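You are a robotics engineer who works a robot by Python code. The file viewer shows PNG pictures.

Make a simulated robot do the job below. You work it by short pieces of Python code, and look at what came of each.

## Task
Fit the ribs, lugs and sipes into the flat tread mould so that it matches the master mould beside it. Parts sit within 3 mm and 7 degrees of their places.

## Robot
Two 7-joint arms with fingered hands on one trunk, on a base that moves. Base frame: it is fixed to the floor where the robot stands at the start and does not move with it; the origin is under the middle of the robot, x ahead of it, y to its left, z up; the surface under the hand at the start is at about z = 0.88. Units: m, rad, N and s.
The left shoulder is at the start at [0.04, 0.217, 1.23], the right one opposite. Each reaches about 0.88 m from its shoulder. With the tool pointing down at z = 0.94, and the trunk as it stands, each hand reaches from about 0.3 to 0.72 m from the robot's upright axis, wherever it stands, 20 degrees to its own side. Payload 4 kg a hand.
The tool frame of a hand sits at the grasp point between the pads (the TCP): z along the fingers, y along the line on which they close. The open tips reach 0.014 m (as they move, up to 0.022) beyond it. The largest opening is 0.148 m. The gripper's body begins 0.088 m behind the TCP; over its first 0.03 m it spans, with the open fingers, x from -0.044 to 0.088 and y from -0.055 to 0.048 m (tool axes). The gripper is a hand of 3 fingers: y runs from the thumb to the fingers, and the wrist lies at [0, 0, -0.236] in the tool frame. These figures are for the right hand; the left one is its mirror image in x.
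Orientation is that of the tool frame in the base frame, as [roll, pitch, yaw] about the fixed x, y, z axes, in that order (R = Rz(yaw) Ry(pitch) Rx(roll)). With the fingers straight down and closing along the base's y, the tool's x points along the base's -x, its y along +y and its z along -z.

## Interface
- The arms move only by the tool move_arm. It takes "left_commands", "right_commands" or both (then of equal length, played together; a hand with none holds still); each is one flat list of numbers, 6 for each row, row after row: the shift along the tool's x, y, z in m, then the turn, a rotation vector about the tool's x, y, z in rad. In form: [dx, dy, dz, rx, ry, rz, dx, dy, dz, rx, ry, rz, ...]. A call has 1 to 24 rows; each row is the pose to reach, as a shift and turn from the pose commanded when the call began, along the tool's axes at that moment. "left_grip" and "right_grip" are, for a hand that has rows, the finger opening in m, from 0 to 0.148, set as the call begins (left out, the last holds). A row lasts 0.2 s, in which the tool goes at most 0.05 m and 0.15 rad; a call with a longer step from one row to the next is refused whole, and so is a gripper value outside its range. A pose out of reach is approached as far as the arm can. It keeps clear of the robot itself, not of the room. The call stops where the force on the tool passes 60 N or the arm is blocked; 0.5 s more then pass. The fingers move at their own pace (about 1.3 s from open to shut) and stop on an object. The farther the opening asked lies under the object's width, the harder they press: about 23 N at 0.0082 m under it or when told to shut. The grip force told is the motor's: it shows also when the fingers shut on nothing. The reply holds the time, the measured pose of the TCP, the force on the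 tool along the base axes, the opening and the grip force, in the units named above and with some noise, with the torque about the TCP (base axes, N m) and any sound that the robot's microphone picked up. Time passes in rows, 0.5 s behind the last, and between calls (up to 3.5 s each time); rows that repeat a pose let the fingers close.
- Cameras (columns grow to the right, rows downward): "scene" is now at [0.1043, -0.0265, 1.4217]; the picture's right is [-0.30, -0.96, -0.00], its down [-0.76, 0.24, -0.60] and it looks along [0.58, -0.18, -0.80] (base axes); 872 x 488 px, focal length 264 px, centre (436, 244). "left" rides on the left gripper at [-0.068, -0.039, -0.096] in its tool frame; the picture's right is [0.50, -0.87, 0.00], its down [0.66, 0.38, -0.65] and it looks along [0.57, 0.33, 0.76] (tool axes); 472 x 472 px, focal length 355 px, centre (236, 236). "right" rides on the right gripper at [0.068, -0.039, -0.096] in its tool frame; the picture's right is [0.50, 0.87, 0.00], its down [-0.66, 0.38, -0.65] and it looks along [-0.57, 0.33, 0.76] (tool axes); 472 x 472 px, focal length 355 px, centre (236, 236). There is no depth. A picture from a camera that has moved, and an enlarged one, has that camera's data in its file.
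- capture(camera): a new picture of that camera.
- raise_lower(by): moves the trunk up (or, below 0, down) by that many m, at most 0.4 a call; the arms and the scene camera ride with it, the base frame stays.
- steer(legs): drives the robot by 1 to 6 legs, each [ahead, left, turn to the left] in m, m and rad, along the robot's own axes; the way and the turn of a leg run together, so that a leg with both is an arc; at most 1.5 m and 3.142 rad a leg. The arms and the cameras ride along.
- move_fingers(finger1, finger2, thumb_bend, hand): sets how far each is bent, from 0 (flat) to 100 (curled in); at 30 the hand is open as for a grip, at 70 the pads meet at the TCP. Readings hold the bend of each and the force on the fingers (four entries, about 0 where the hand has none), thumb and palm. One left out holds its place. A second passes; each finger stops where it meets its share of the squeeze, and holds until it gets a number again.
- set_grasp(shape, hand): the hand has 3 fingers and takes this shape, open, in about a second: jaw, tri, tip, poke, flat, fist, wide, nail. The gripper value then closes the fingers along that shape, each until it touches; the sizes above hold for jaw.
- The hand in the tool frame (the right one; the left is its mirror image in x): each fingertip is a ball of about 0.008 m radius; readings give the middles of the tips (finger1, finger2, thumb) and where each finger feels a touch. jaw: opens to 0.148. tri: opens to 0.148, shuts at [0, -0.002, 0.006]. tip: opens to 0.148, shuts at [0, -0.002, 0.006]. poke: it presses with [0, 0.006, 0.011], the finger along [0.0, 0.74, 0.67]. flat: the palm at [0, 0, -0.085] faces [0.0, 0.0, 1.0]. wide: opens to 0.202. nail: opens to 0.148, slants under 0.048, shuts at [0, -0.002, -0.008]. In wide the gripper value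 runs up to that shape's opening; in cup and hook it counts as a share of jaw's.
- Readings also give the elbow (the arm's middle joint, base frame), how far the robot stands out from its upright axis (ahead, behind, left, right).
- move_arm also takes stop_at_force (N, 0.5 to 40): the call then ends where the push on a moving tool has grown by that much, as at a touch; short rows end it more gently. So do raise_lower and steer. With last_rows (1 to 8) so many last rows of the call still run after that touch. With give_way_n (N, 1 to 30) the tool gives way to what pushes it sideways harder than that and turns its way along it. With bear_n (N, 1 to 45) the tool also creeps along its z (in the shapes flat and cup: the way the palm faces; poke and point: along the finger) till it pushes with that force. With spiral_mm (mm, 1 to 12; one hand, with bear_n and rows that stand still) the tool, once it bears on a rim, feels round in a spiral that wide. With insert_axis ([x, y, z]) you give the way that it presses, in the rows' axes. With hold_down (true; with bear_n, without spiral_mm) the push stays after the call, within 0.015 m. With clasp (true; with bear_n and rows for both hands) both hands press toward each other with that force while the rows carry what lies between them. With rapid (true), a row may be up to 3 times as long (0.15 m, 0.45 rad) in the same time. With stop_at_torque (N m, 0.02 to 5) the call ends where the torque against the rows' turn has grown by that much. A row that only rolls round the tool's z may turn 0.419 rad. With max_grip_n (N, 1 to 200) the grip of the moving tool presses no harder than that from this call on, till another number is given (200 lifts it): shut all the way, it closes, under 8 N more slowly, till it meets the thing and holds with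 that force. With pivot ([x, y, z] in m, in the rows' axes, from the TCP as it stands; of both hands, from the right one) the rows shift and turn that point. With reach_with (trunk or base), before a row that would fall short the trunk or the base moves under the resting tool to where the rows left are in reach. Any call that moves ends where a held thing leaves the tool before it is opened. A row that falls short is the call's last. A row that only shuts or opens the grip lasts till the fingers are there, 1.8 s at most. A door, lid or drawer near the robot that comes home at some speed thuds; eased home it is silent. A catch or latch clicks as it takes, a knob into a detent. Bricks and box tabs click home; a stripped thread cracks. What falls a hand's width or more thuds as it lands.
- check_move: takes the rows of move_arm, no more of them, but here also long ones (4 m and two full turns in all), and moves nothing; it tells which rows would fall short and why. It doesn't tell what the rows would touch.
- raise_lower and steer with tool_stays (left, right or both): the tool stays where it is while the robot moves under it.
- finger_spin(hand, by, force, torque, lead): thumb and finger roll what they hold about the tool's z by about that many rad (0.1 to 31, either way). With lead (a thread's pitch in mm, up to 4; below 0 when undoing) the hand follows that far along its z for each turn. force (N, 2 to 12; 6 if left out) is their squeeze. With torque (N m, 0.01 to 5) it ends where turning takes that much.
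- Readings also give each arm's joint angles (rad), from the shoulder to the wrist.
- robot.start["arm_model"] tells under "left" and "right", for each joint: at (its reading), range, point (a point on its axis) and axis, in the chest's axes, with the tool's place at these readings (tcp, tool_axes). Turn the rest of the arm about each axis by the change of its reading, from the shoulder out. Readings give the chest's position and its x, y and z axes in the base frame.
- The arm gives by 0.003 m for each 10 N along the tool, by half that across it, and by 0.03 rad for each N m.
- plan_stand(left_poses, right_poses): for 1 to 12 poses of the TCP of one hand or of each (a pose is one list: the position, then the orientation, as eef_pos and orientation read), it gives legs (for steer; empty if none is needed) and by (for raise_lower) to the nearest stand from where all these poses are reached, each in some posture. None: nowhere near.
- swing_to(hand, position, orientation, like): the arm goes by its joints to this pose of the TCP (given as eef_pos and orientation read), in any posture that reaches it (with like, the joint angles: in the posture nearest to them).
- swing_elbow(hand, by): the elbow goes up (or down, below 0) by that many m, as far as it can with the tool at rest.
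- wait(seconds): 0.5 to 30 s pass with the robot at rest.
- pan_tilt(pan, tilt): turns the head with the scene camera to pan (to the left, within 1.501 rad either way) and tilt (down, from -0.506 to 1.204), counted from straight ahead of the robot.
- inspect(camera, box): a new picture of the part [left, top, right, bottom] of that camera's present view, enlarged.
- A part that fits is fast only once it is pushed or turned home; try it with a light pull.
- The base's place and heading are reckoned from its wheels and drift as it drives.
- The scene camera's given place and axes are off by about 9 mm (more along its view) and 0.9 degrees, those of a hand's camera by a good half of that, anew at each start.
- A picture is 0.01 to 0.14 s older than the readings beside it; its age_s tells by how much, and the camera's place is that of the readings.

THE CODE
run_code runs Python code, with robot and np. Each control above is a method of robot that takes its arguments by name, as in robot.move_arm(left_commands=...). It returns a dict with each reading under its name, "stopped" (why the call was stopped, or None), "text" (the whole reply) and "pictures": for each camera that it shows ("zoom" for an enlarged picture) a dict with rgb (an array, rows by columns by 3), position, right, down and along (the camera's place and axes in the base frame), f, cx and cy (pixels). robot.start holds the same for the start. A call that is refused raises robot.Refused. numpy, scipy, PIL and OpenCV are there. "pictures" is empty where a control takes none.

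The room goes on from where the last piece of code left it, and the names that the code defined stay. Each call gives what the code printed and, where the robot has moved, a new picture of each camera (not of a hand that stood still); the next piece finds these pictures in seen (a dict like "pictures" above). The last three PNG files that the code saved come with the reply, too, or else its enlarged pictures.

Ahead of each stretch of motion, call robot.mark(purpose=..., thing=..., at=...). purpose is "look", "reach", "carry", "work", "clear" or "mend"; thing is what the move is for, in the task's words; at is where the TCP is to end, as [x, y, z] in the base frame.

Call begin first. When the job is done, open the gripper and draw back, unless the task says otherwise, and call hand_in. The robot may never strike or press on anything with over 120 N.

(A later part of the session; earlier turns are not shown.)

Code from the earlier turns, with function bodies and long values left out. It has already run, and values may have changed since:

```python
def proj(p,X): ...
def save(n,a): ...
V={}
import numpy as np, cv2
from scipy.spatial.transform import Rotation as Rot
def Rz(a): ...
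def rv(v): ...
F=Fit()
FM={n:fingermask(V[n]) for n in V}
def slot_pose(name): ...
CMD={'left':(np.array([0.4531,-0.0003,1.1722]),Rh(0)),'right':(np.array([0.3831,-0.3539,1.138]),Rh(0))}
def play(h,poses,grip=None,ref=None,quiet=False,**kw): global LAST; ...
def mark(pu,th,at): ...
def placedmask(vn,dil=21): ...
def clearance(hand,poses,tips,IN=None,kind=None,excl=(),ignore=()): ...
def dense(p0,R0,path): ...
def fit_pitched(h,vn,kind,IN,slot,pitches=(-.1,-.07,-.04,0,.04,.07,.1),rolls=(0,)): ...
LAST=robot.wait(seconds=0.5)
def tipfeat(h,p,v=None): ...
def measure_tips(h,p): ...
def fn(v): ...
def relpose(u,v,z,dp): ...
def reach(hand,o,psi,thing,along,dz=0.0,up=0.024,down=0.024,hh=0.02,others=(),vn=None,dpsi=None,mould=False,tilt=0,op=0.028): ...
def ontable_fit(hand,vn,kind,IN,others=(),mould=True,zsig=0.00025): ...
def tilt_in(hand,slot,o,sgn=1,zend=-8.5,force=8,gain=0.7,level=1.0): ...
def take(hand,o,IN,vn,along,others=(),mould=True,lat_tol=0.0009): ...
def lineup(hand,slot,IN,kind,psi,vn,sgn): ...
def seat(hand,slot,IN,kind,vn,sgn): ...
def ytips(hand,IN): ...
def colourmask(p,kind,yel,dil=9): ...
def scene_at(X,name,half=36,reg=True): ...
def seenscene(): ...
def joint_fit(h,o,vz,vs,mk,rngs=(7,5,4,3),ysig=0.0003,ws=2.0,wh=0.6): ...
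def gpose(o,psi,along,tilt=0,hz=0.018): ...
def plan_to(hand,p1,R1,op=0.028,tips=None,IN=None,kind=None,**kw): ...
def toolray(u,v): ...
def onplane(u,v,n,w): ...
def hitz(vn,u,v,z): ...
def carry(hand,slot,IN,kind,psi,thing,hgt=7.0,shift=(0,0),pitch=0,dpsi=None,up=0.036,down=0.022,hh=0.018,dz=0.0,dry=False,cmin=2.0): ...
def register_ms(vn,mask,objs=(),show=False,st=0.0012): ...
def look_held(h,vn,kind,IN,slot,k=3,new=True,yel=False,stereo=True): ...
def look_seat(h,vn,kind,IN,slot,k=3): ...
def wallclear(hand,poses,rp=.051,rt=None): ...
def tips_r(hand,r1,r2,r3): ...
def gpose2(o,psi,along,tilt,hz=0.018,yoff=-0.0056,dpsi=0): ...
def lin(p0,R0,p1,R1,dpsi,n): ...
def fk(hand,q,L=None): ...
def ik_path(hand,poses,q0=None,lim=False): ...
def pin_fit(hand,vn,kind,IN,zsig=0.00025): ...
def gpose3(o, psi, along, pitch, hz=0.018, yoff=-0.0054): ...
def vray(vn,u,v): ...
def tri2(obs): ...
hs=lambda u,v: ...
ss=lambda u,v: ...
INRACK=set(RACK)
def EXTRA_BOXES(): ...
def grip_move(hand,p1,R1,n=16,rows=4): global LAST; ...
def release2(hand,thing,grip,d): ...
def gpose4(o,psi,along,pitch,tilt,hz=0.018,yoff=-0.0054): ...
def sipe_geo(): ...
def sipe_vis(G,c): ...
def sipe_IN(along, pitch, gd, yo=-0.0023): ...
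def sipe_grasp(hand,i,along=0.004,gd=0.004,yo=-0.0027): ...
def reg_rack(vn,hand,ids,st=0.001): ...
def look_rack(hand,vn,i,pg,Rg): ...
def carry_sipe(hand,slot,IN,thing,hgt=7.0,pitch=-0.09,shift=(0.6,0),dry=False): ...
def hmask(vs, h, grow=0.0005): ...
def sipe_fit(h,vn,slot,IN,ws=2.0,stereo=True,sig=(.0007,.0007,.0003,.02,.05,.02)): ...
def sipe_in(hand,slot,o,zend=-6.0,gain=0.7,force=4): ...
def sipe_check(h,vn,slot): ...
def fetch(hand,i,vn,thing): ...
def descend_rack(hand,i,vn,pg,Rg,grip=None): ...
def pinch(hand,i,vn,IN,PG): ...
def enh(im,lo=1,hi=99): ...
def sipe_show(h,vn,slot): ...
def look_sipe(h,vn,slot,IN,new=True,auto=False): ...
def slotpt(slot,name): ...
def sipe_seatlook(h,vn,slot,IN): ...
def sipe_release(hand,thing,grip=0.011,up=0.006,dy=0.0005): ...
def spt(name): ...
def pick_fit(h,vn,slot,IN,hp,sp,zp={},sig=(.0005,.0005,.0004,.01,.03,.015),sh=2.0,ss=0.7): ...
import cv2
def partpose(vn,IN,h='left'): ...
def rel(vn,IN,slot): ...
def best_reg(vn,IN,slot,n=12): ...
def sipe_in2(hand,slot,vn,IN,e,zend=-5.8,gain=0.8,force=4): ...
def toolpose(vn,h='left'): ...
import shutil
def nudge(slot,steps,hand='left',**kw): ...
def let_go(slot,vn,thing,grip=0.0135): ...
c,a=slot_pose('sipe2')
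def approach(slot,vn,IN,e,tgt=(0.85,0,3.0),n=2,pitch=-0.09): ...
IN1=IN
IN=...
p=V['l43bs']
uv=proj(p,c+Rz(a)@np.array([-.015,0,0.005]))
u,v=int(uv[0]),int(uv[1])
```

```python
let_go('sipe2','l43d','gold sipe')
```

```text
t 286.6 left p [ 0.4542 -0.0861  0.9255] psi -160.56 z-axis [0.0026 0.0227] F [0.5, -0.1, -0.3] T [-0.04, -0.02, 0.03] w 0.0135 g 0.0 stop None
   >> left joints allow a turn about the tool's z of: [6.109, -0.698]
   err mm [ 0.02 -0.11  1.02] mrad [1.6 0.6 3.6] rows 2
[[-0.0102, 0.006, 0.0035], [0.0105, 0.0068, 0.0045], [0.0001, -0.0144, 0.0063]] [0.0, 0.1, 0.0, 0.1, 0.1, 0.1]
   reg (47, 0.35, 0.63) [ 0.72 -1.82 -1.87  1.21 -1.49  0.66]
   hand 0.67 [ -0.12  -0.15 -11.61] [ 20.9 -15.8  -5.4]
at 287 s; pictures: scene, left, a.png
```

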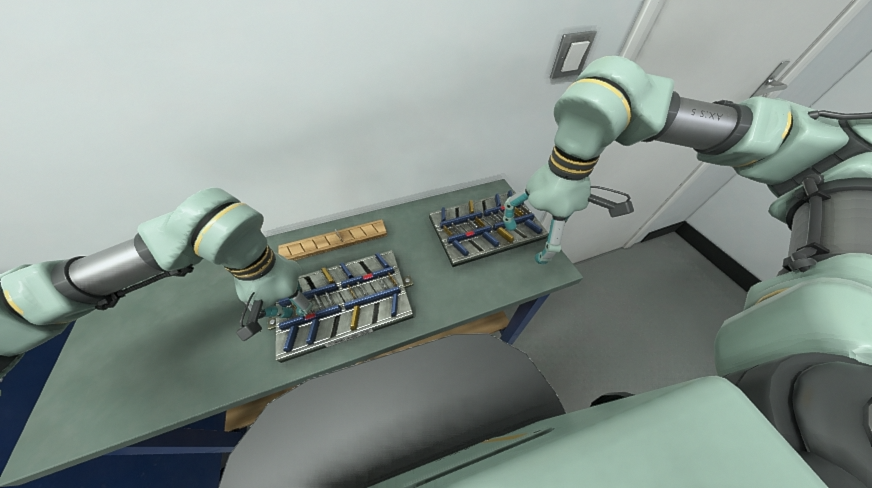

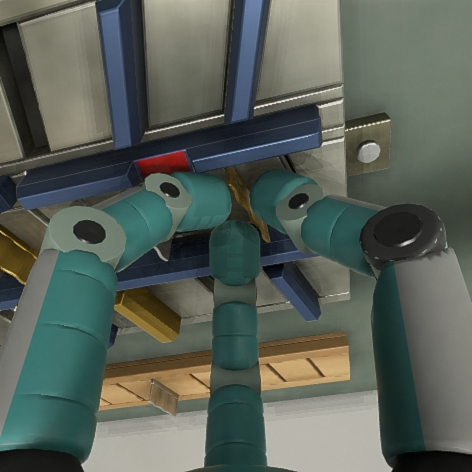

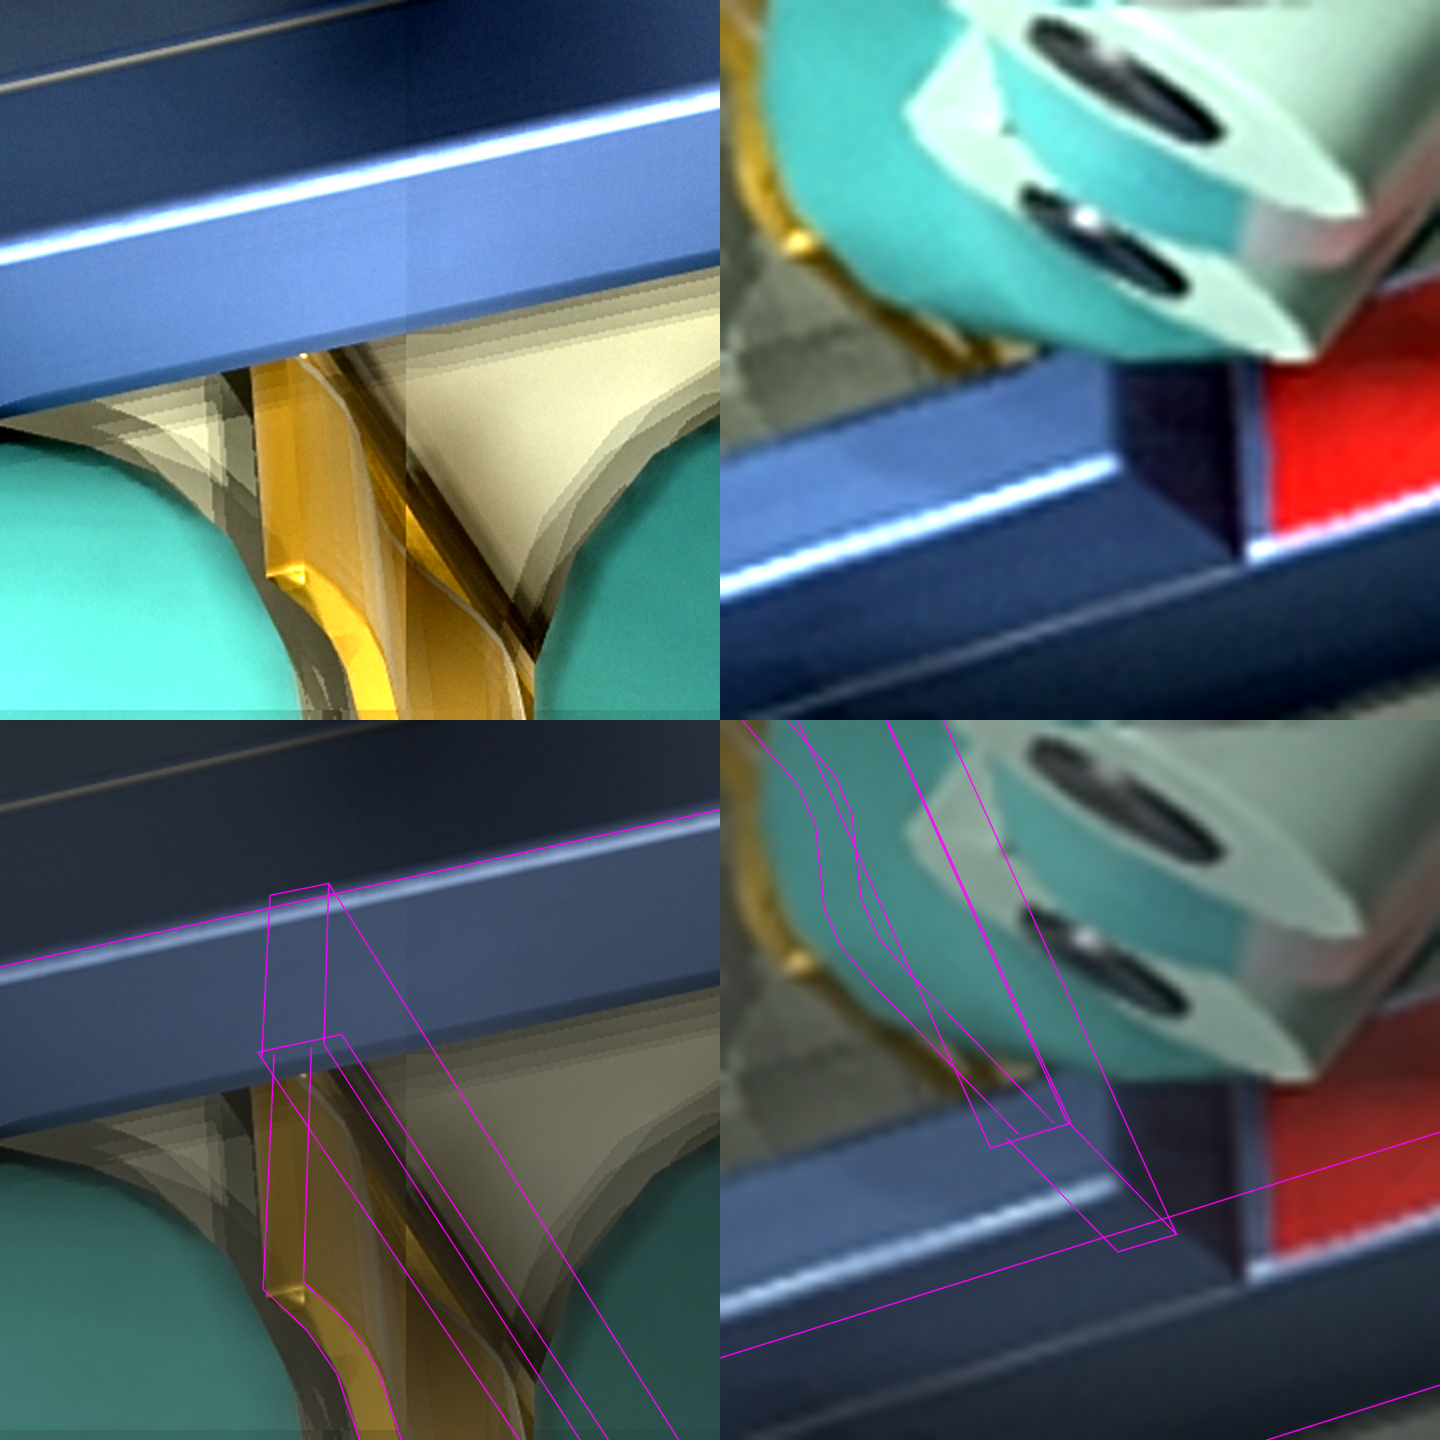

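```python
p0,R0=CMD['left']; mark('clear','gold sipe',p0+[0,0,.007])
poses=[(p0+[0,0,.003],R0),(p0+[0,0,.007],R0)]
play('left',poses,ref=CMD['left'],quiet=True); CMD['left']=poses[-1]
sipe_check('left','l43e','sipe2'); shutil.copy('a.png','c.png')
IN,PG=fetch('left',5,'l44','silver sipe')
```

```text
reg (52, 0.41, 0.64) [ 0.43 -1.88 -3.02  1.36 -1.92  0.84]
   hand 0.68 [ -0.08  -0.13 -12.06] [26.8 -6.4 -8.8]
rows 9 clear [(('fingers', 'ribNL'), 3.1, 0), (('fingers', 'ribFL'), 4.3, 0), (('fingers', 'sipe2'), 6.0, 0), (('fingers', 'rs5'), 7.1, 35)] wall (30.3, 'f2', 35, 36)
   z [np.float64(0.946), np.float64(0.951), np.float64(0.952), np.float64(0.951), np.float64(0.949), np.float64(0.947), np.float64(0.944), np.float64(0.938), np.float64(0.928)]
   every row is in reach
t 289.8 left p [ 0.6333 -0.1786  0.9287] psi -161.15 z-axis [-0.0048 -0.0044] F [0.2, 0.6, -0.2] T [-0.04, -0.01, 0.0] w 0.0209 g 0.0 stop None
   >> left joints allow a turn about the tool's z of: [5.411, -1.047]
   err mm [-1.04  2.08  0.8 ] mrad [-4.4  4.8 -8. ] rows 9
reg 86 0.46 [ 1.01 -0.54 -0.22 -0.25  0.16  0.4 ]
   in tool: bottom centre mm [ 3.54 -0.99 42.55] turn mrad (x,y,z) [ 1.7  6.5 -6.7]
   off target mm [  0.23  -1.51 -16.77] mrad [-1.7 -6.5  6.7]
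t 290.9 left p [ 0.6331 -0.1817  0.9127] psi -160.58 z-axis [-0.0061 -0.0038] F [0.1, -0.5, 0.5] T [0.0, -0.01, -0.02] w 0.0209 g 0.0 stop None
   >> left joints allow a turn about the tool's z of: [5.411, -1.047]
   err mm [-1.24 -1.02  0.8 ] mrad [-3.8  6.1  2. ] rows 3
reg 79 0.52 [ 0.43 -0.   -0.85 -0.27  0.26  0.16]
   in tool: bottom centre mm [ 4.54 -3.47 26.48] turn mrad (x,y,z) [1.1 6.7 2.6]
   off target mm [-0.85  1.05 -0.71] mrad [-1.1 -6.7 -2.6]
at 291 s; pictures: scene, left, c.png, a.png
```

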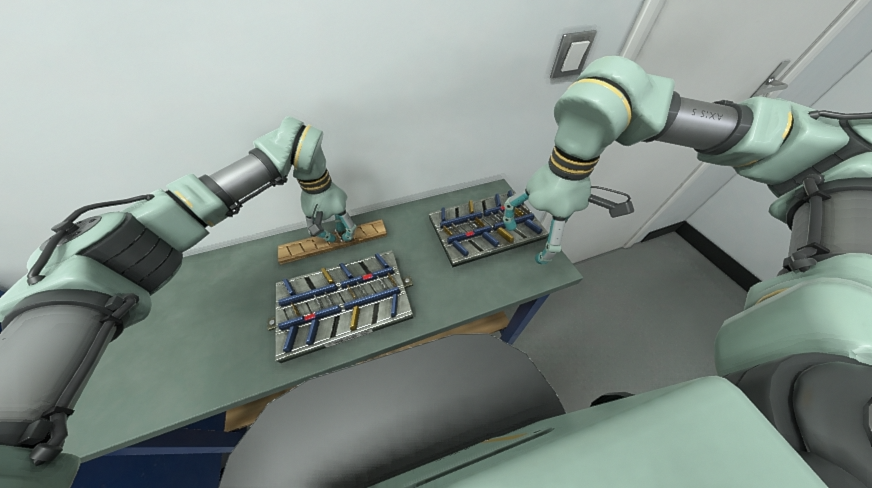

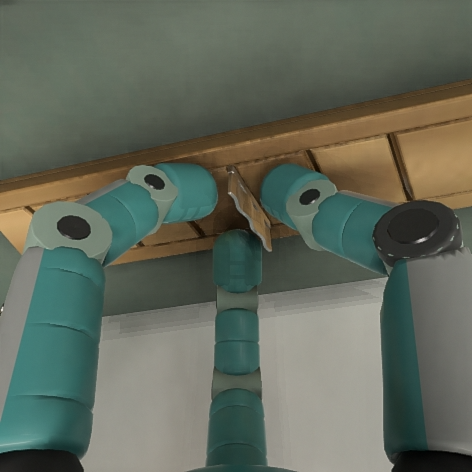

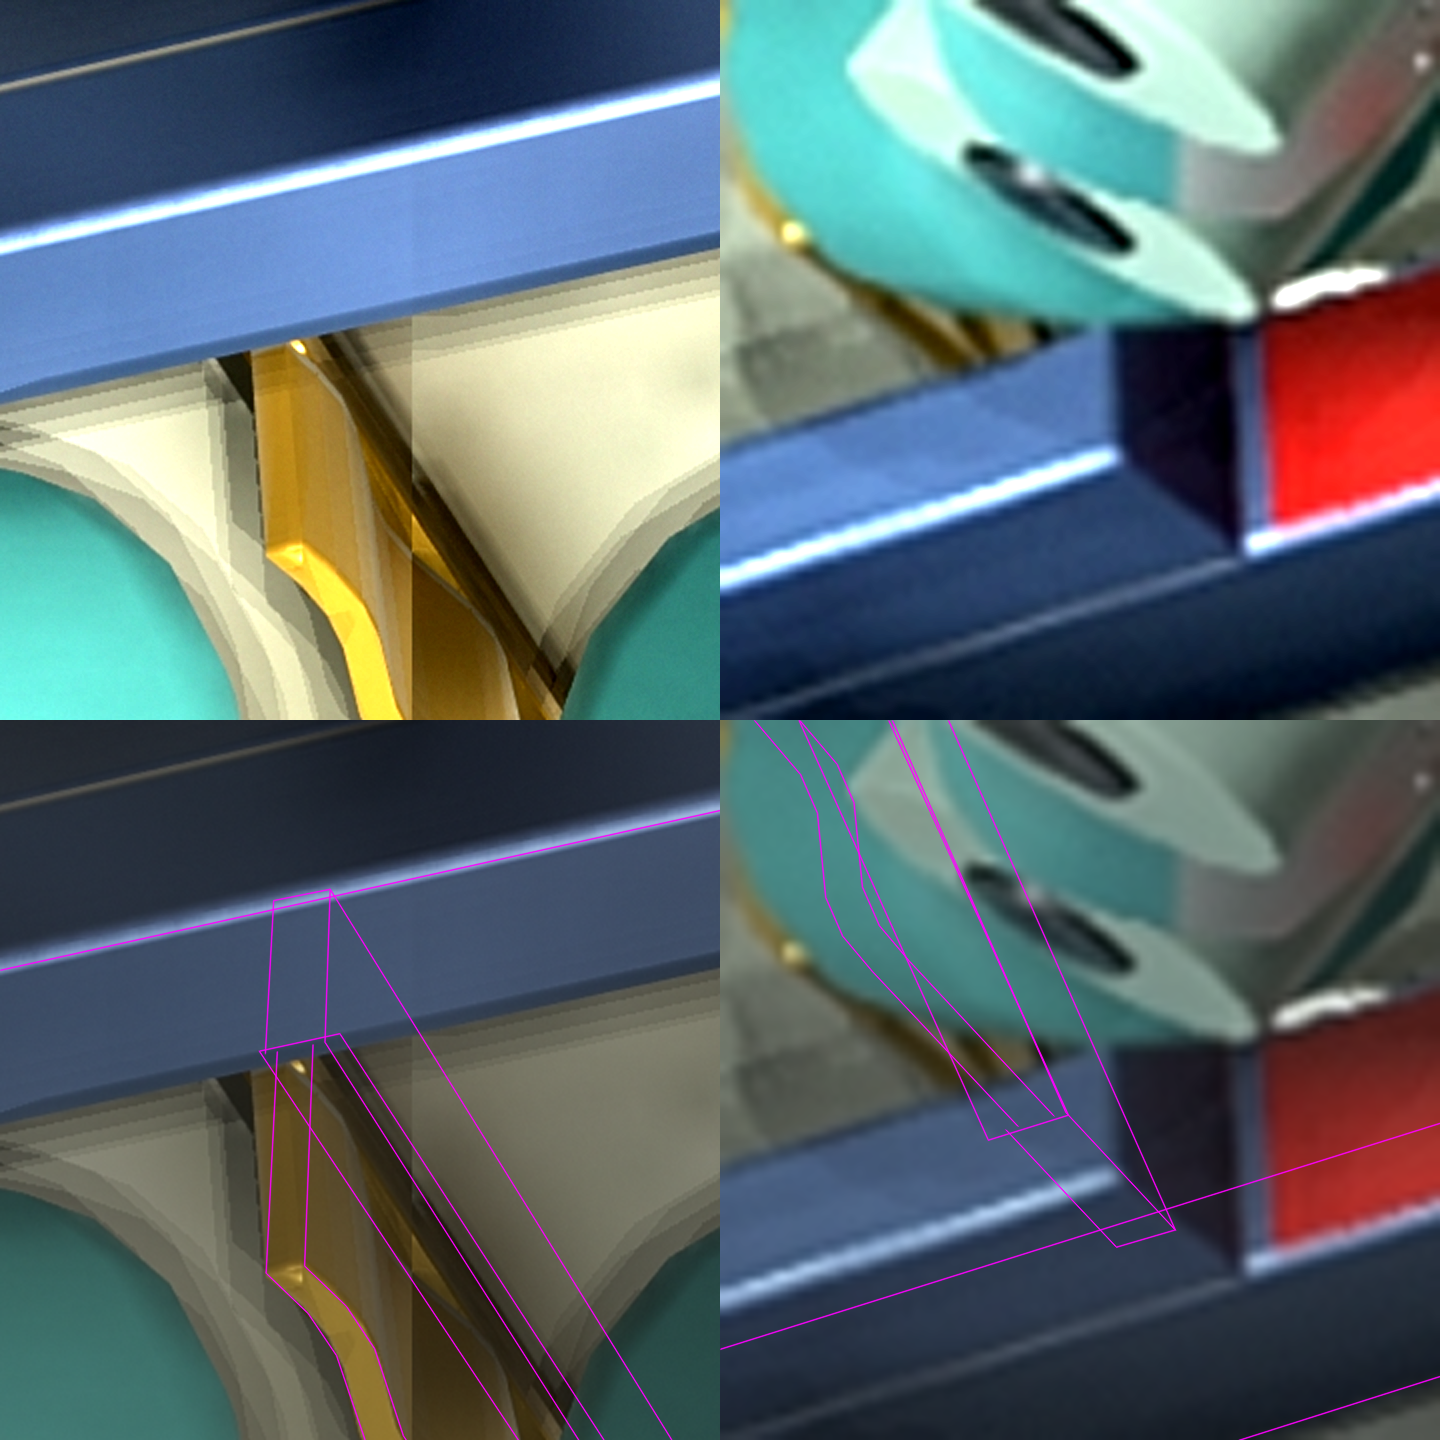

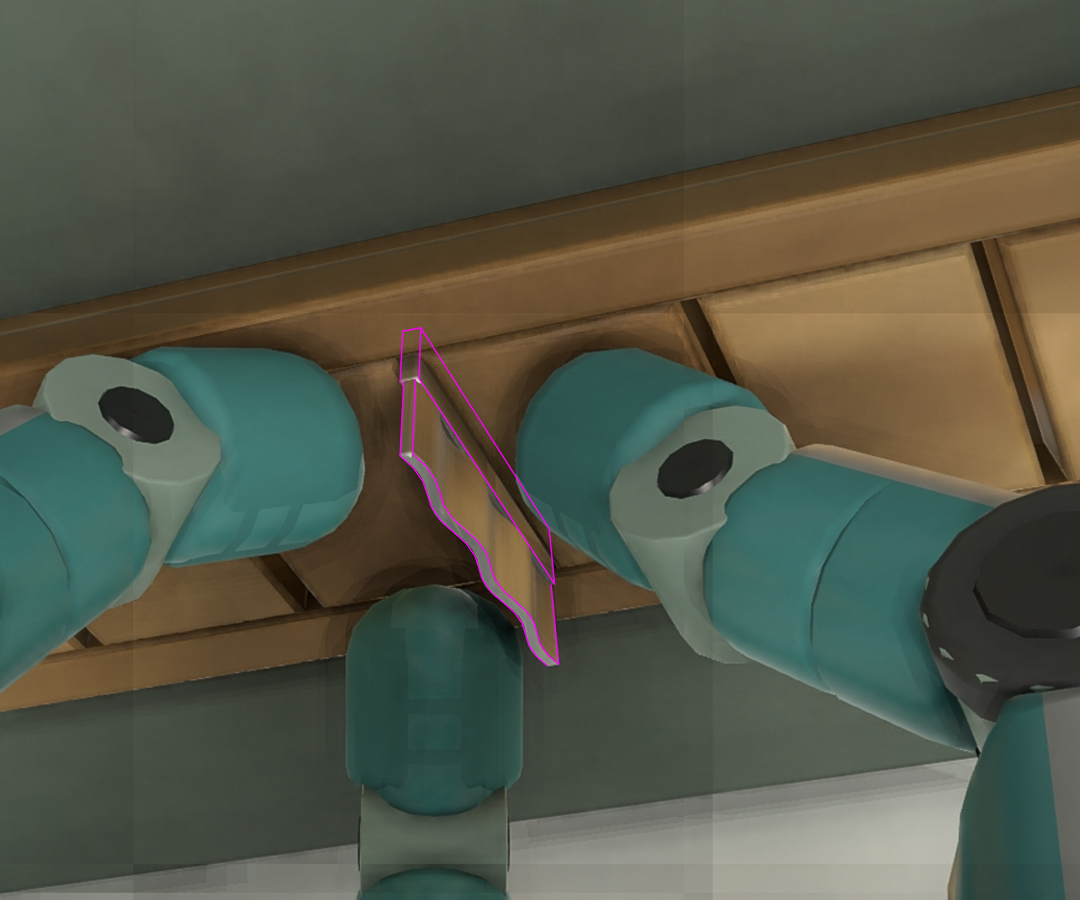

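```python
INp=(IN[0],np.array([.0039,-.0036,.0256]))
try:
    IN=pinch('left',5,'l45',INp,PG)
except Exception as ex:
    import traceback; traceback.print_exc(); print(LAST['left_grip_force'],LAST['left_width'],INRACK)
```

```text
t 292.2 left p [ 0.6349 -0.1815  0.9102] psi -160.58 z-axis [-0.0068 -0.0018] F [0.0, -0.2, 0.1] T [0.0, 0.0, 0.01] w 0.0026 g 13.9 stop None
   tips [[-0.0058, 0.0042, 0.0048], [0.0049, 0.0044, 0.0047], [0.001, -0.0084, 0.006]] [0.0, 0.1, 0.0, 0.0, 9.4, 0.0] [None, None, [-0.0002, -0.0042, 0.0064]]
   shift [ 0.  -1.1  0.7] [-0.27, -0.04, 0.24]
   fit (42, np.float64(0.73)) [  1.   -0.9  -0.4   5.  -40.5   0.1]
   in tool: bottom centre mm [ 4.3  -2.07 24.81] turn mrad (x,y,z) [-41.5   7.8  -2.5]
at 292 s; pictures: scene, left, b.png
```

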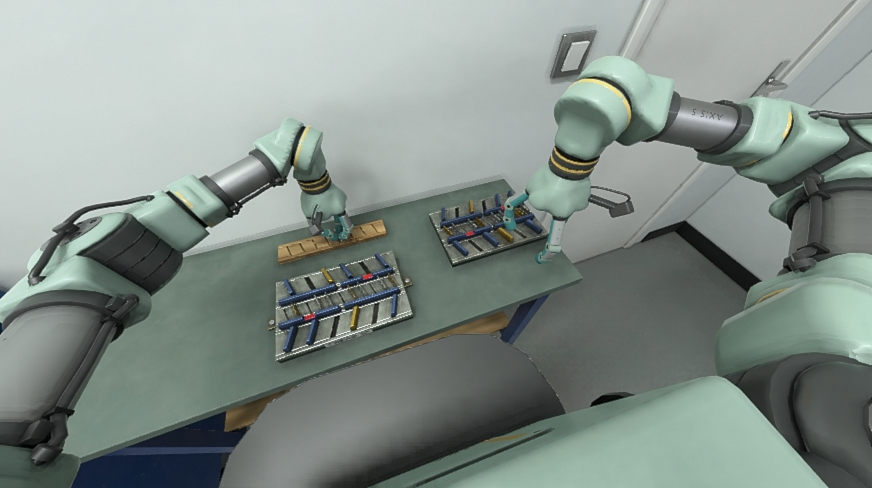

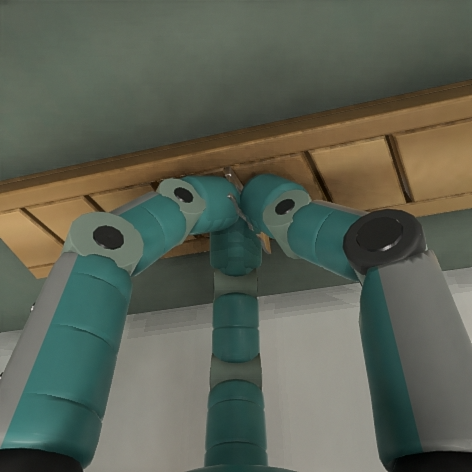

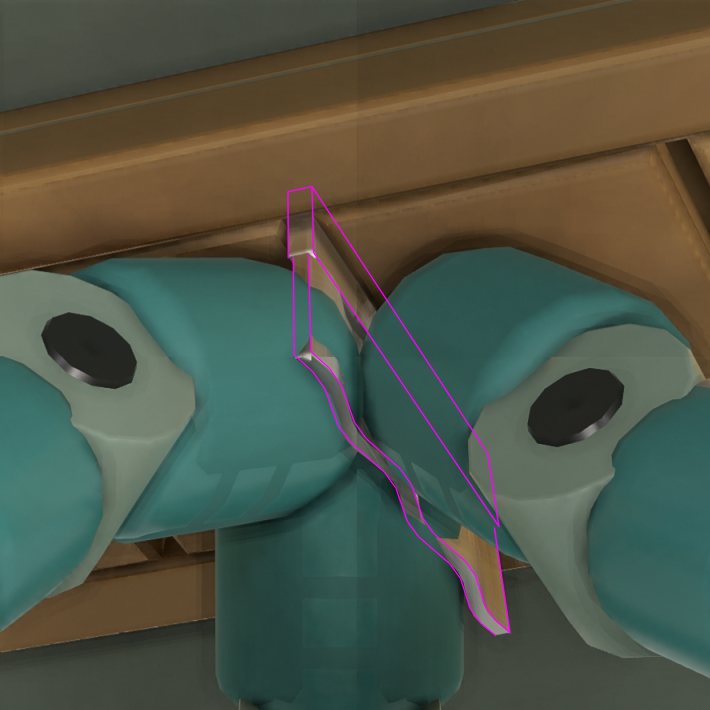

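```python
carry_sipe('left','sipe1',IN,'silver sipe',hgt=6.5)
IN=look_sipe('left','l45a','sipe1',IN)
print(best_reg('l45a',IN,'sipe1',n=18))
```

```text
12 [(('part', 'plate'), 5.0, 38), (('part', 'ribFL'), 5.1, 37), (('part', 'ribNL'), 6.3, 36), (('fingers', 'sipe2'), 7.1, 38)] (30.3, 'wrist', 0, 48) [0.915, 0.923, 0.938, 0.953, 0.955, 0.956, 0.956, 0.955, 0.954, 0.952, 0.944, 0.934]
t 295.1 left p [ 0.4496 -0.0632  0.9335] psi -160.44 z-axis [0.0713 0.0649] F [0.0, 0.1, 0.7] T [0.0, -0.01, 0.01] w 0.0024 g 13.5 stop None
   >> left joints allow a turn about the tool's z of: [6.283, -0.524]
   err mm [-2.13  1.7  -0.91] mrad [-1.6 -7.9 -0.1] rows 12
   tips [[-0.0058, 0.0042, 0.0048], [0.0038, 0.004, 0.005], [0.0005, -0.0091, 0.0055]]
   reg (34, 0.55, 0.81) [ 1.47 -1.07 -1.63 -1.8   0.48  2.83]
   true - cmd mm [-0.74  0.68 -2.64] mrad [-3.9 -7.1  2.5]
   as before [0.25 0.75 3.87] [ -6.  -95.4   2.8] scene reg (39, 0.38, 0.72)
   reg (46, 0.64, 0.9) [1.6  2.29 4.86]
   reg (42, 0.71, 0.94) [1.55 2.33 4.98]
   reg (44, 0.77, 1.08) [1.66 2.43 5.01]
[1.6  2.29 4.86]
at 295 s; pictures: scene, left, a.png
```

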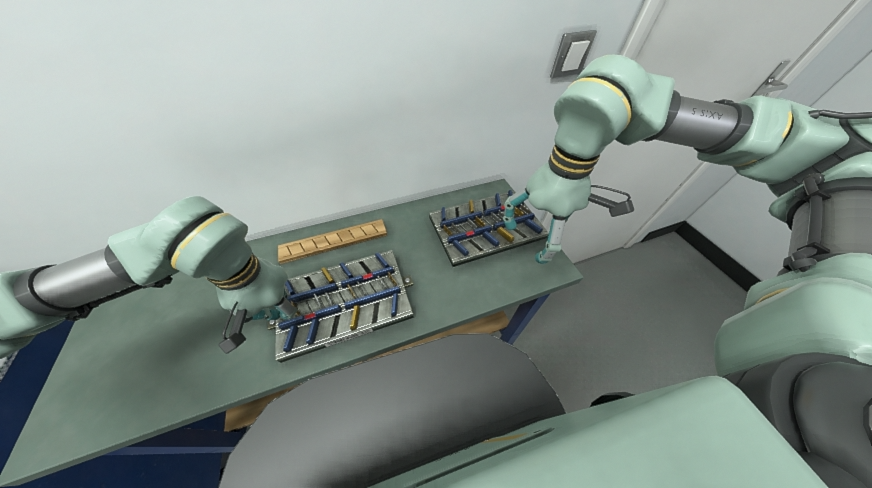

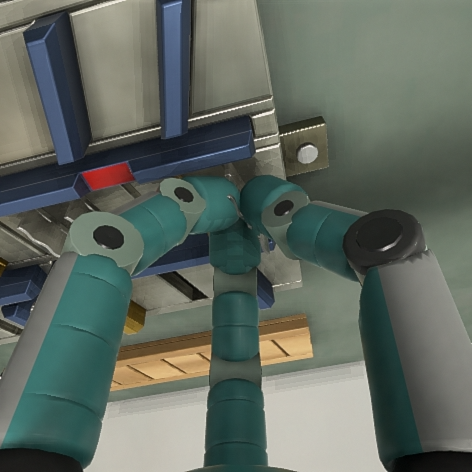

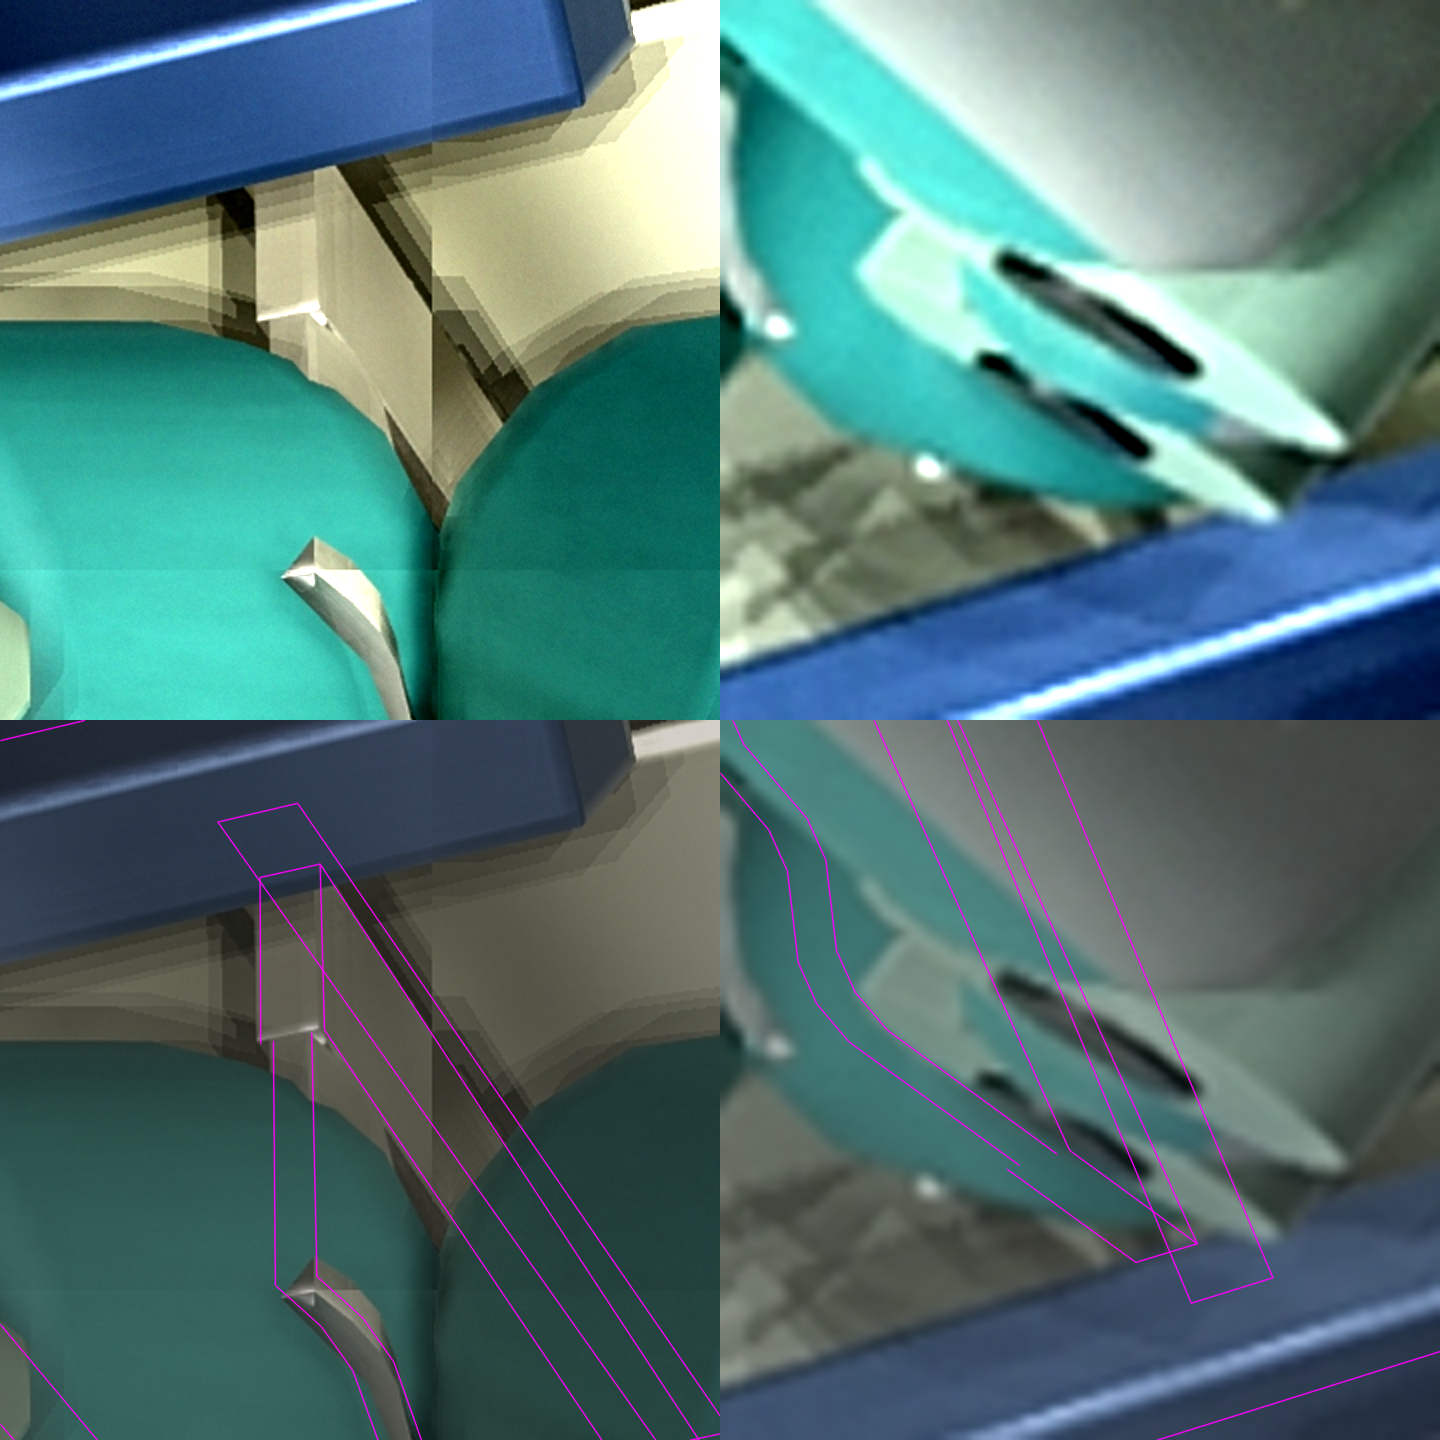

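```python
IN0=IN; c,a=slot_pose('sipe1')
IN=pick_fit('left','l45a','sipe1',IN0,dict(Fr=(257,320),Fl=(319,304),Tl=(316,566)),dict(Fl=(929,473),Tl=(772,333)),sig=(.0005,.0005,.0004,.015,.03,.015))
p=V['l45as']; uv=proj(p,c+Rz(a)@np.array([-.015,0,0.005])); u,v=int(uv[0]),int(uv[1])
save('b.png',F.draw('l45as',['mould','h_l45a'],box=[u-130,v-80,u+220,v+120],sc=4))
save('a.png',F.draw('l45a',['mould','h_l45a'],box=[0,0,1050,950],sc=1.35))
```

```text
picked [0.33 2.92 4.76] [  2.7 -76.3  -3.4] res [ 0.  -0.   0.5  0.5 -0.3 -0.7  0.3 -0.7 -0.2  0.1 -1.4 -0.1  0.1 -0.   0.3  1.5 -1.7  0.5 -0.3]
   near bottom end in slot frame (slot end -16.9) [-16.03   2.98   3.51]
   in tool: bottom centre mm [ 3.62 -2.27 24.74] turn mrad (x,y,z) [-31.7 -14.7  -1.3]
at 295 s; pictures: b.png, a.png
```

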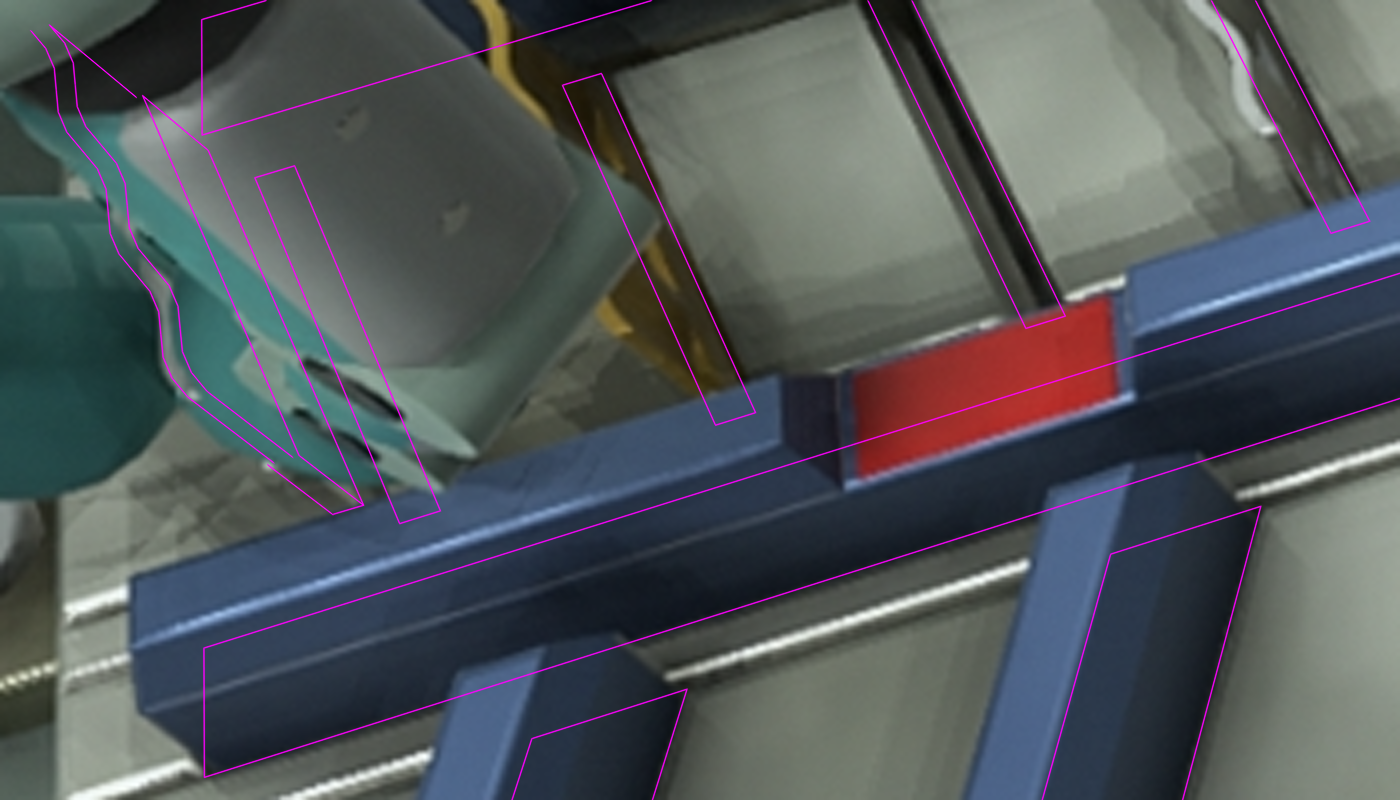

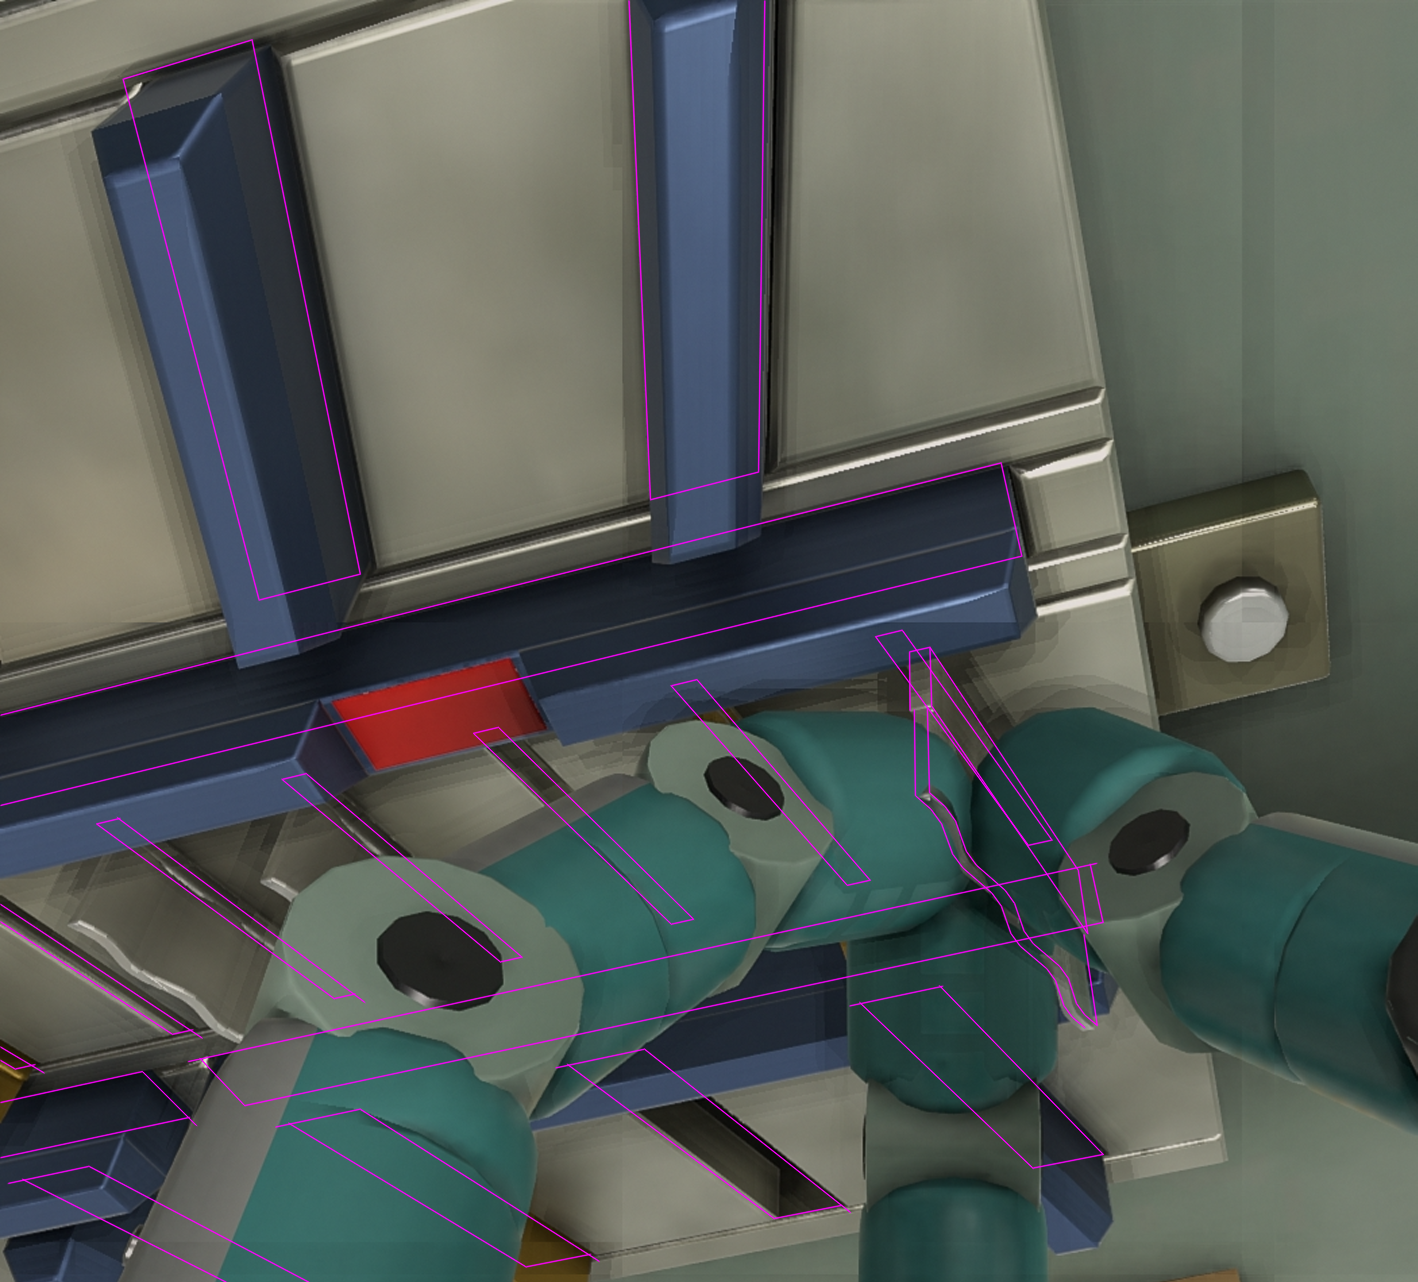

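```python
from scipy.optimize import least_squares
ZP_=slot_pose('sipe1')[0][2]
def camof(vn):
    R,t=F.cam(V[vn]); p=V[vn]; return R,t,np.array([[p['f'],0,p['cx']],[0,p['f'],p['cy']],[0,0,1]])
def planeH(vn):
    R,t,K=camof(vn); M=np.c_[R.T[:,0],R.T[:,1],R.T@(np.array([0,0,ZP_-.0002])-t)]; return K@M
def gimg(vn):
    g=cv2.cvtColor(V[vn]['rgb'],cv2.COLOR_RGB2GRAY).astype(np.float32); g=np.log(g+12); g=cv2.GaussianBlur(g,(0,0),1.2)-cv2.GaussianBlur(g,(0,0),7); return g
def platemask(vn):
    im=V[vn]['rgb'].astype(int); m=FM[vn]|placedmask(vn,9)
    Hh=planeH(vn); yy,xx=np.mgrid[:im.shape[0],:im.shape[1]]; q=np.linalg.inv(Hh)@np.stack([xx.ravel()+.5,yy.ravel()+.5,np.ones(xx.size)]); X=(q[:2]/q[2]).T.reshape(*xx.shape,2)
    c6=(slot_pose('sipe6')[0])[:2]; d=X-c6
    return (~m)&(np.abs(d[...,0])<.095)&(np.abs(d[...,1])<.128)&(q[2].reshape(xx.shape)*np.sign(np.median(q[2]))>0)
def relreg(vn,ref,it=3,show=False):
    pid='n.'+V[vn]['pid']; g=gimg(vn); gr=gimg(ref); mr=platemask(ref); m=platemask(vn)
    for k in range(it):
        Hh=planeH(vn)@np.linalg.inv(planeH(ref)); S=np.array([[1,0,.5],[0,1,.5],[0,0,1]]); Hp=np.linalg.inv(S)@Hh@S
        w=cv2.warpPerspective(gr,Hp,g.shape[::-1]); mw=cv2.warpPerspective(mr.astype(np.uint8),Hp,g.shape[::-1],flags=0)>0
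        ok=cv2.erode((mw&m).astype(np.uint8),np.ones((17,17),np.uint8)); hw=10; rg=(16,8,4)[min(k,2)]
        pts=cv2.goodFeaturesToTrack(np.abs(w),400,0.002,12,mask=ok,blockSize=5); P=[];Qp=[];W=[]
        for x,y in pts[:,0].astype(int):
            if min(x,y)<hw+rg or max(x,y)>g.shape[0]-hw-rg-1: continue
            t_=w[y-hw:y+hw+1,x-hw:x+hw+1]; s=cv2.matchTemplate(g[y-hw-rg:y+hw+rg+1,x-hw-rg:x+hw+rg+1],t_,cv2.TM_CCOEFF_NORMED)
            yy,xx=np.mgrid[-rg:rg+1,-rg:rg+1]; s2=s-0.0004*(xx**2+yy**2)*(8/rg); j,i=np.unravel_index(s2.argmax(),s.shape)
            if s[j,i]<.75 or min(i,j)==0 or max(i,j)==2*rg: continue
            dx=.5*(s2[j,i-1]-s2[j,i+1])/(s2[j,i-1]-2*s2[j,i]+s2[j,i+1]); dy=.5*(s2[j-1,i]-s2[j+1,i])/(s2[j-1,i]-2*s2[j,i]+s2[j+1,i])
            gx=cv2.Sobel(t_,cv2.CV_32F,1,0); gy=cv2.Sobel(t_,cv2.CV_32F,0,1); A=np.array([[(gx*gx).sum(),(gx*gy).sum()],[(gx*gy).sum(),(gy*gy).sum()]]); ev,E=np.linalg.eigh(A)
            q=np.linalg.inv(planeH(vn))@[x+.5,y+.5,1]; P.append(q[:2]/q[2]); Qp.append([x+.5+i-rg+dx,y+.5+j-rg+dy]); W.append(np.diag(np.sqrt(ev/ev[1])*(ev/ev[1]>.15))@E.T)
        P=np.array(P);Qp=np.array(Qp);W=np.array(W)
        def res(x):
            F.v[pid][:]=x; q=(planeH(vn)@np.c_[P,np.ones(len(P))].T).T; return np.r_[np.einsum('nij,nj->ni',W,q[:,:2]/q[:,2:]-Qp).ravel(),x[:3]/.003,x[3:]/.003]
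        r=least_squares(res,F.v[pid].copy(),loss='cauchy',f_scale=(2,1,.7)[min(k,2)],x_scale=1e-3); F.v[pid][:]=r.x; e=np.linalg.norm(r.fun[:-6].reshape(-1,2),axis=1)
    if show:
        im=V[vn]['rgb'].copy()
        for q,ee in zip(Qp,e): cv2.circle(im,(int(q[0]),int(q[1])),4,(0,255,0) if ee<1 else (255,0,0),1)
        save('a.png',im)
    return len(P),int((e<1).sum()),round(float(np.median(e)),2),np.round(r.x*1000,2)
print(best_reg('l43a',IN0,'sipe2'),best_reg('l43b',IN0,'sipe2'))
for ref in ('l43b','l43a'):
    print(ref,relreg('l45a',ref,show=True),rel('l45a',IN0,'sipe1'),rel('l45a',IN,'sipe1'))
```

```text
reg (55, 0.29, 0.45) [-0.22 -0.33  6.89]
   reg (55, 0.3, 0.45) [-0.23 -0.33  6.88]
   reg (55, 0.29, 0.46) [-0.22 -0.33  6.88]
   reg (52, 0.29, 0.47) [ 1.3  -0.12  4.34]
   reg (58, 0.59, 0.65) [ 1.89 -1.77  2.42]
   reg (51, 0.29, 0.48) [ 1.3  -0.12  4.34]
[-0.22 -0.33  6.89] [ 1.3  -0.12  4.34]
l43b (154, 137, 0.14, array([ 0.77,  0.36, -0.04, -1.24, -1.11, -0.69])) [0.13 2.32 5.46] [-0.56  2.53  5.48]
l43a (139, 131, 0.15, array([ 0.8 ,  0.34, -0.02, -1.17, -1.45, -1.18])) [0.16 2.29 5.49] [-0.53  2.49  5.51]
at 295 s; pictures: a.png
```

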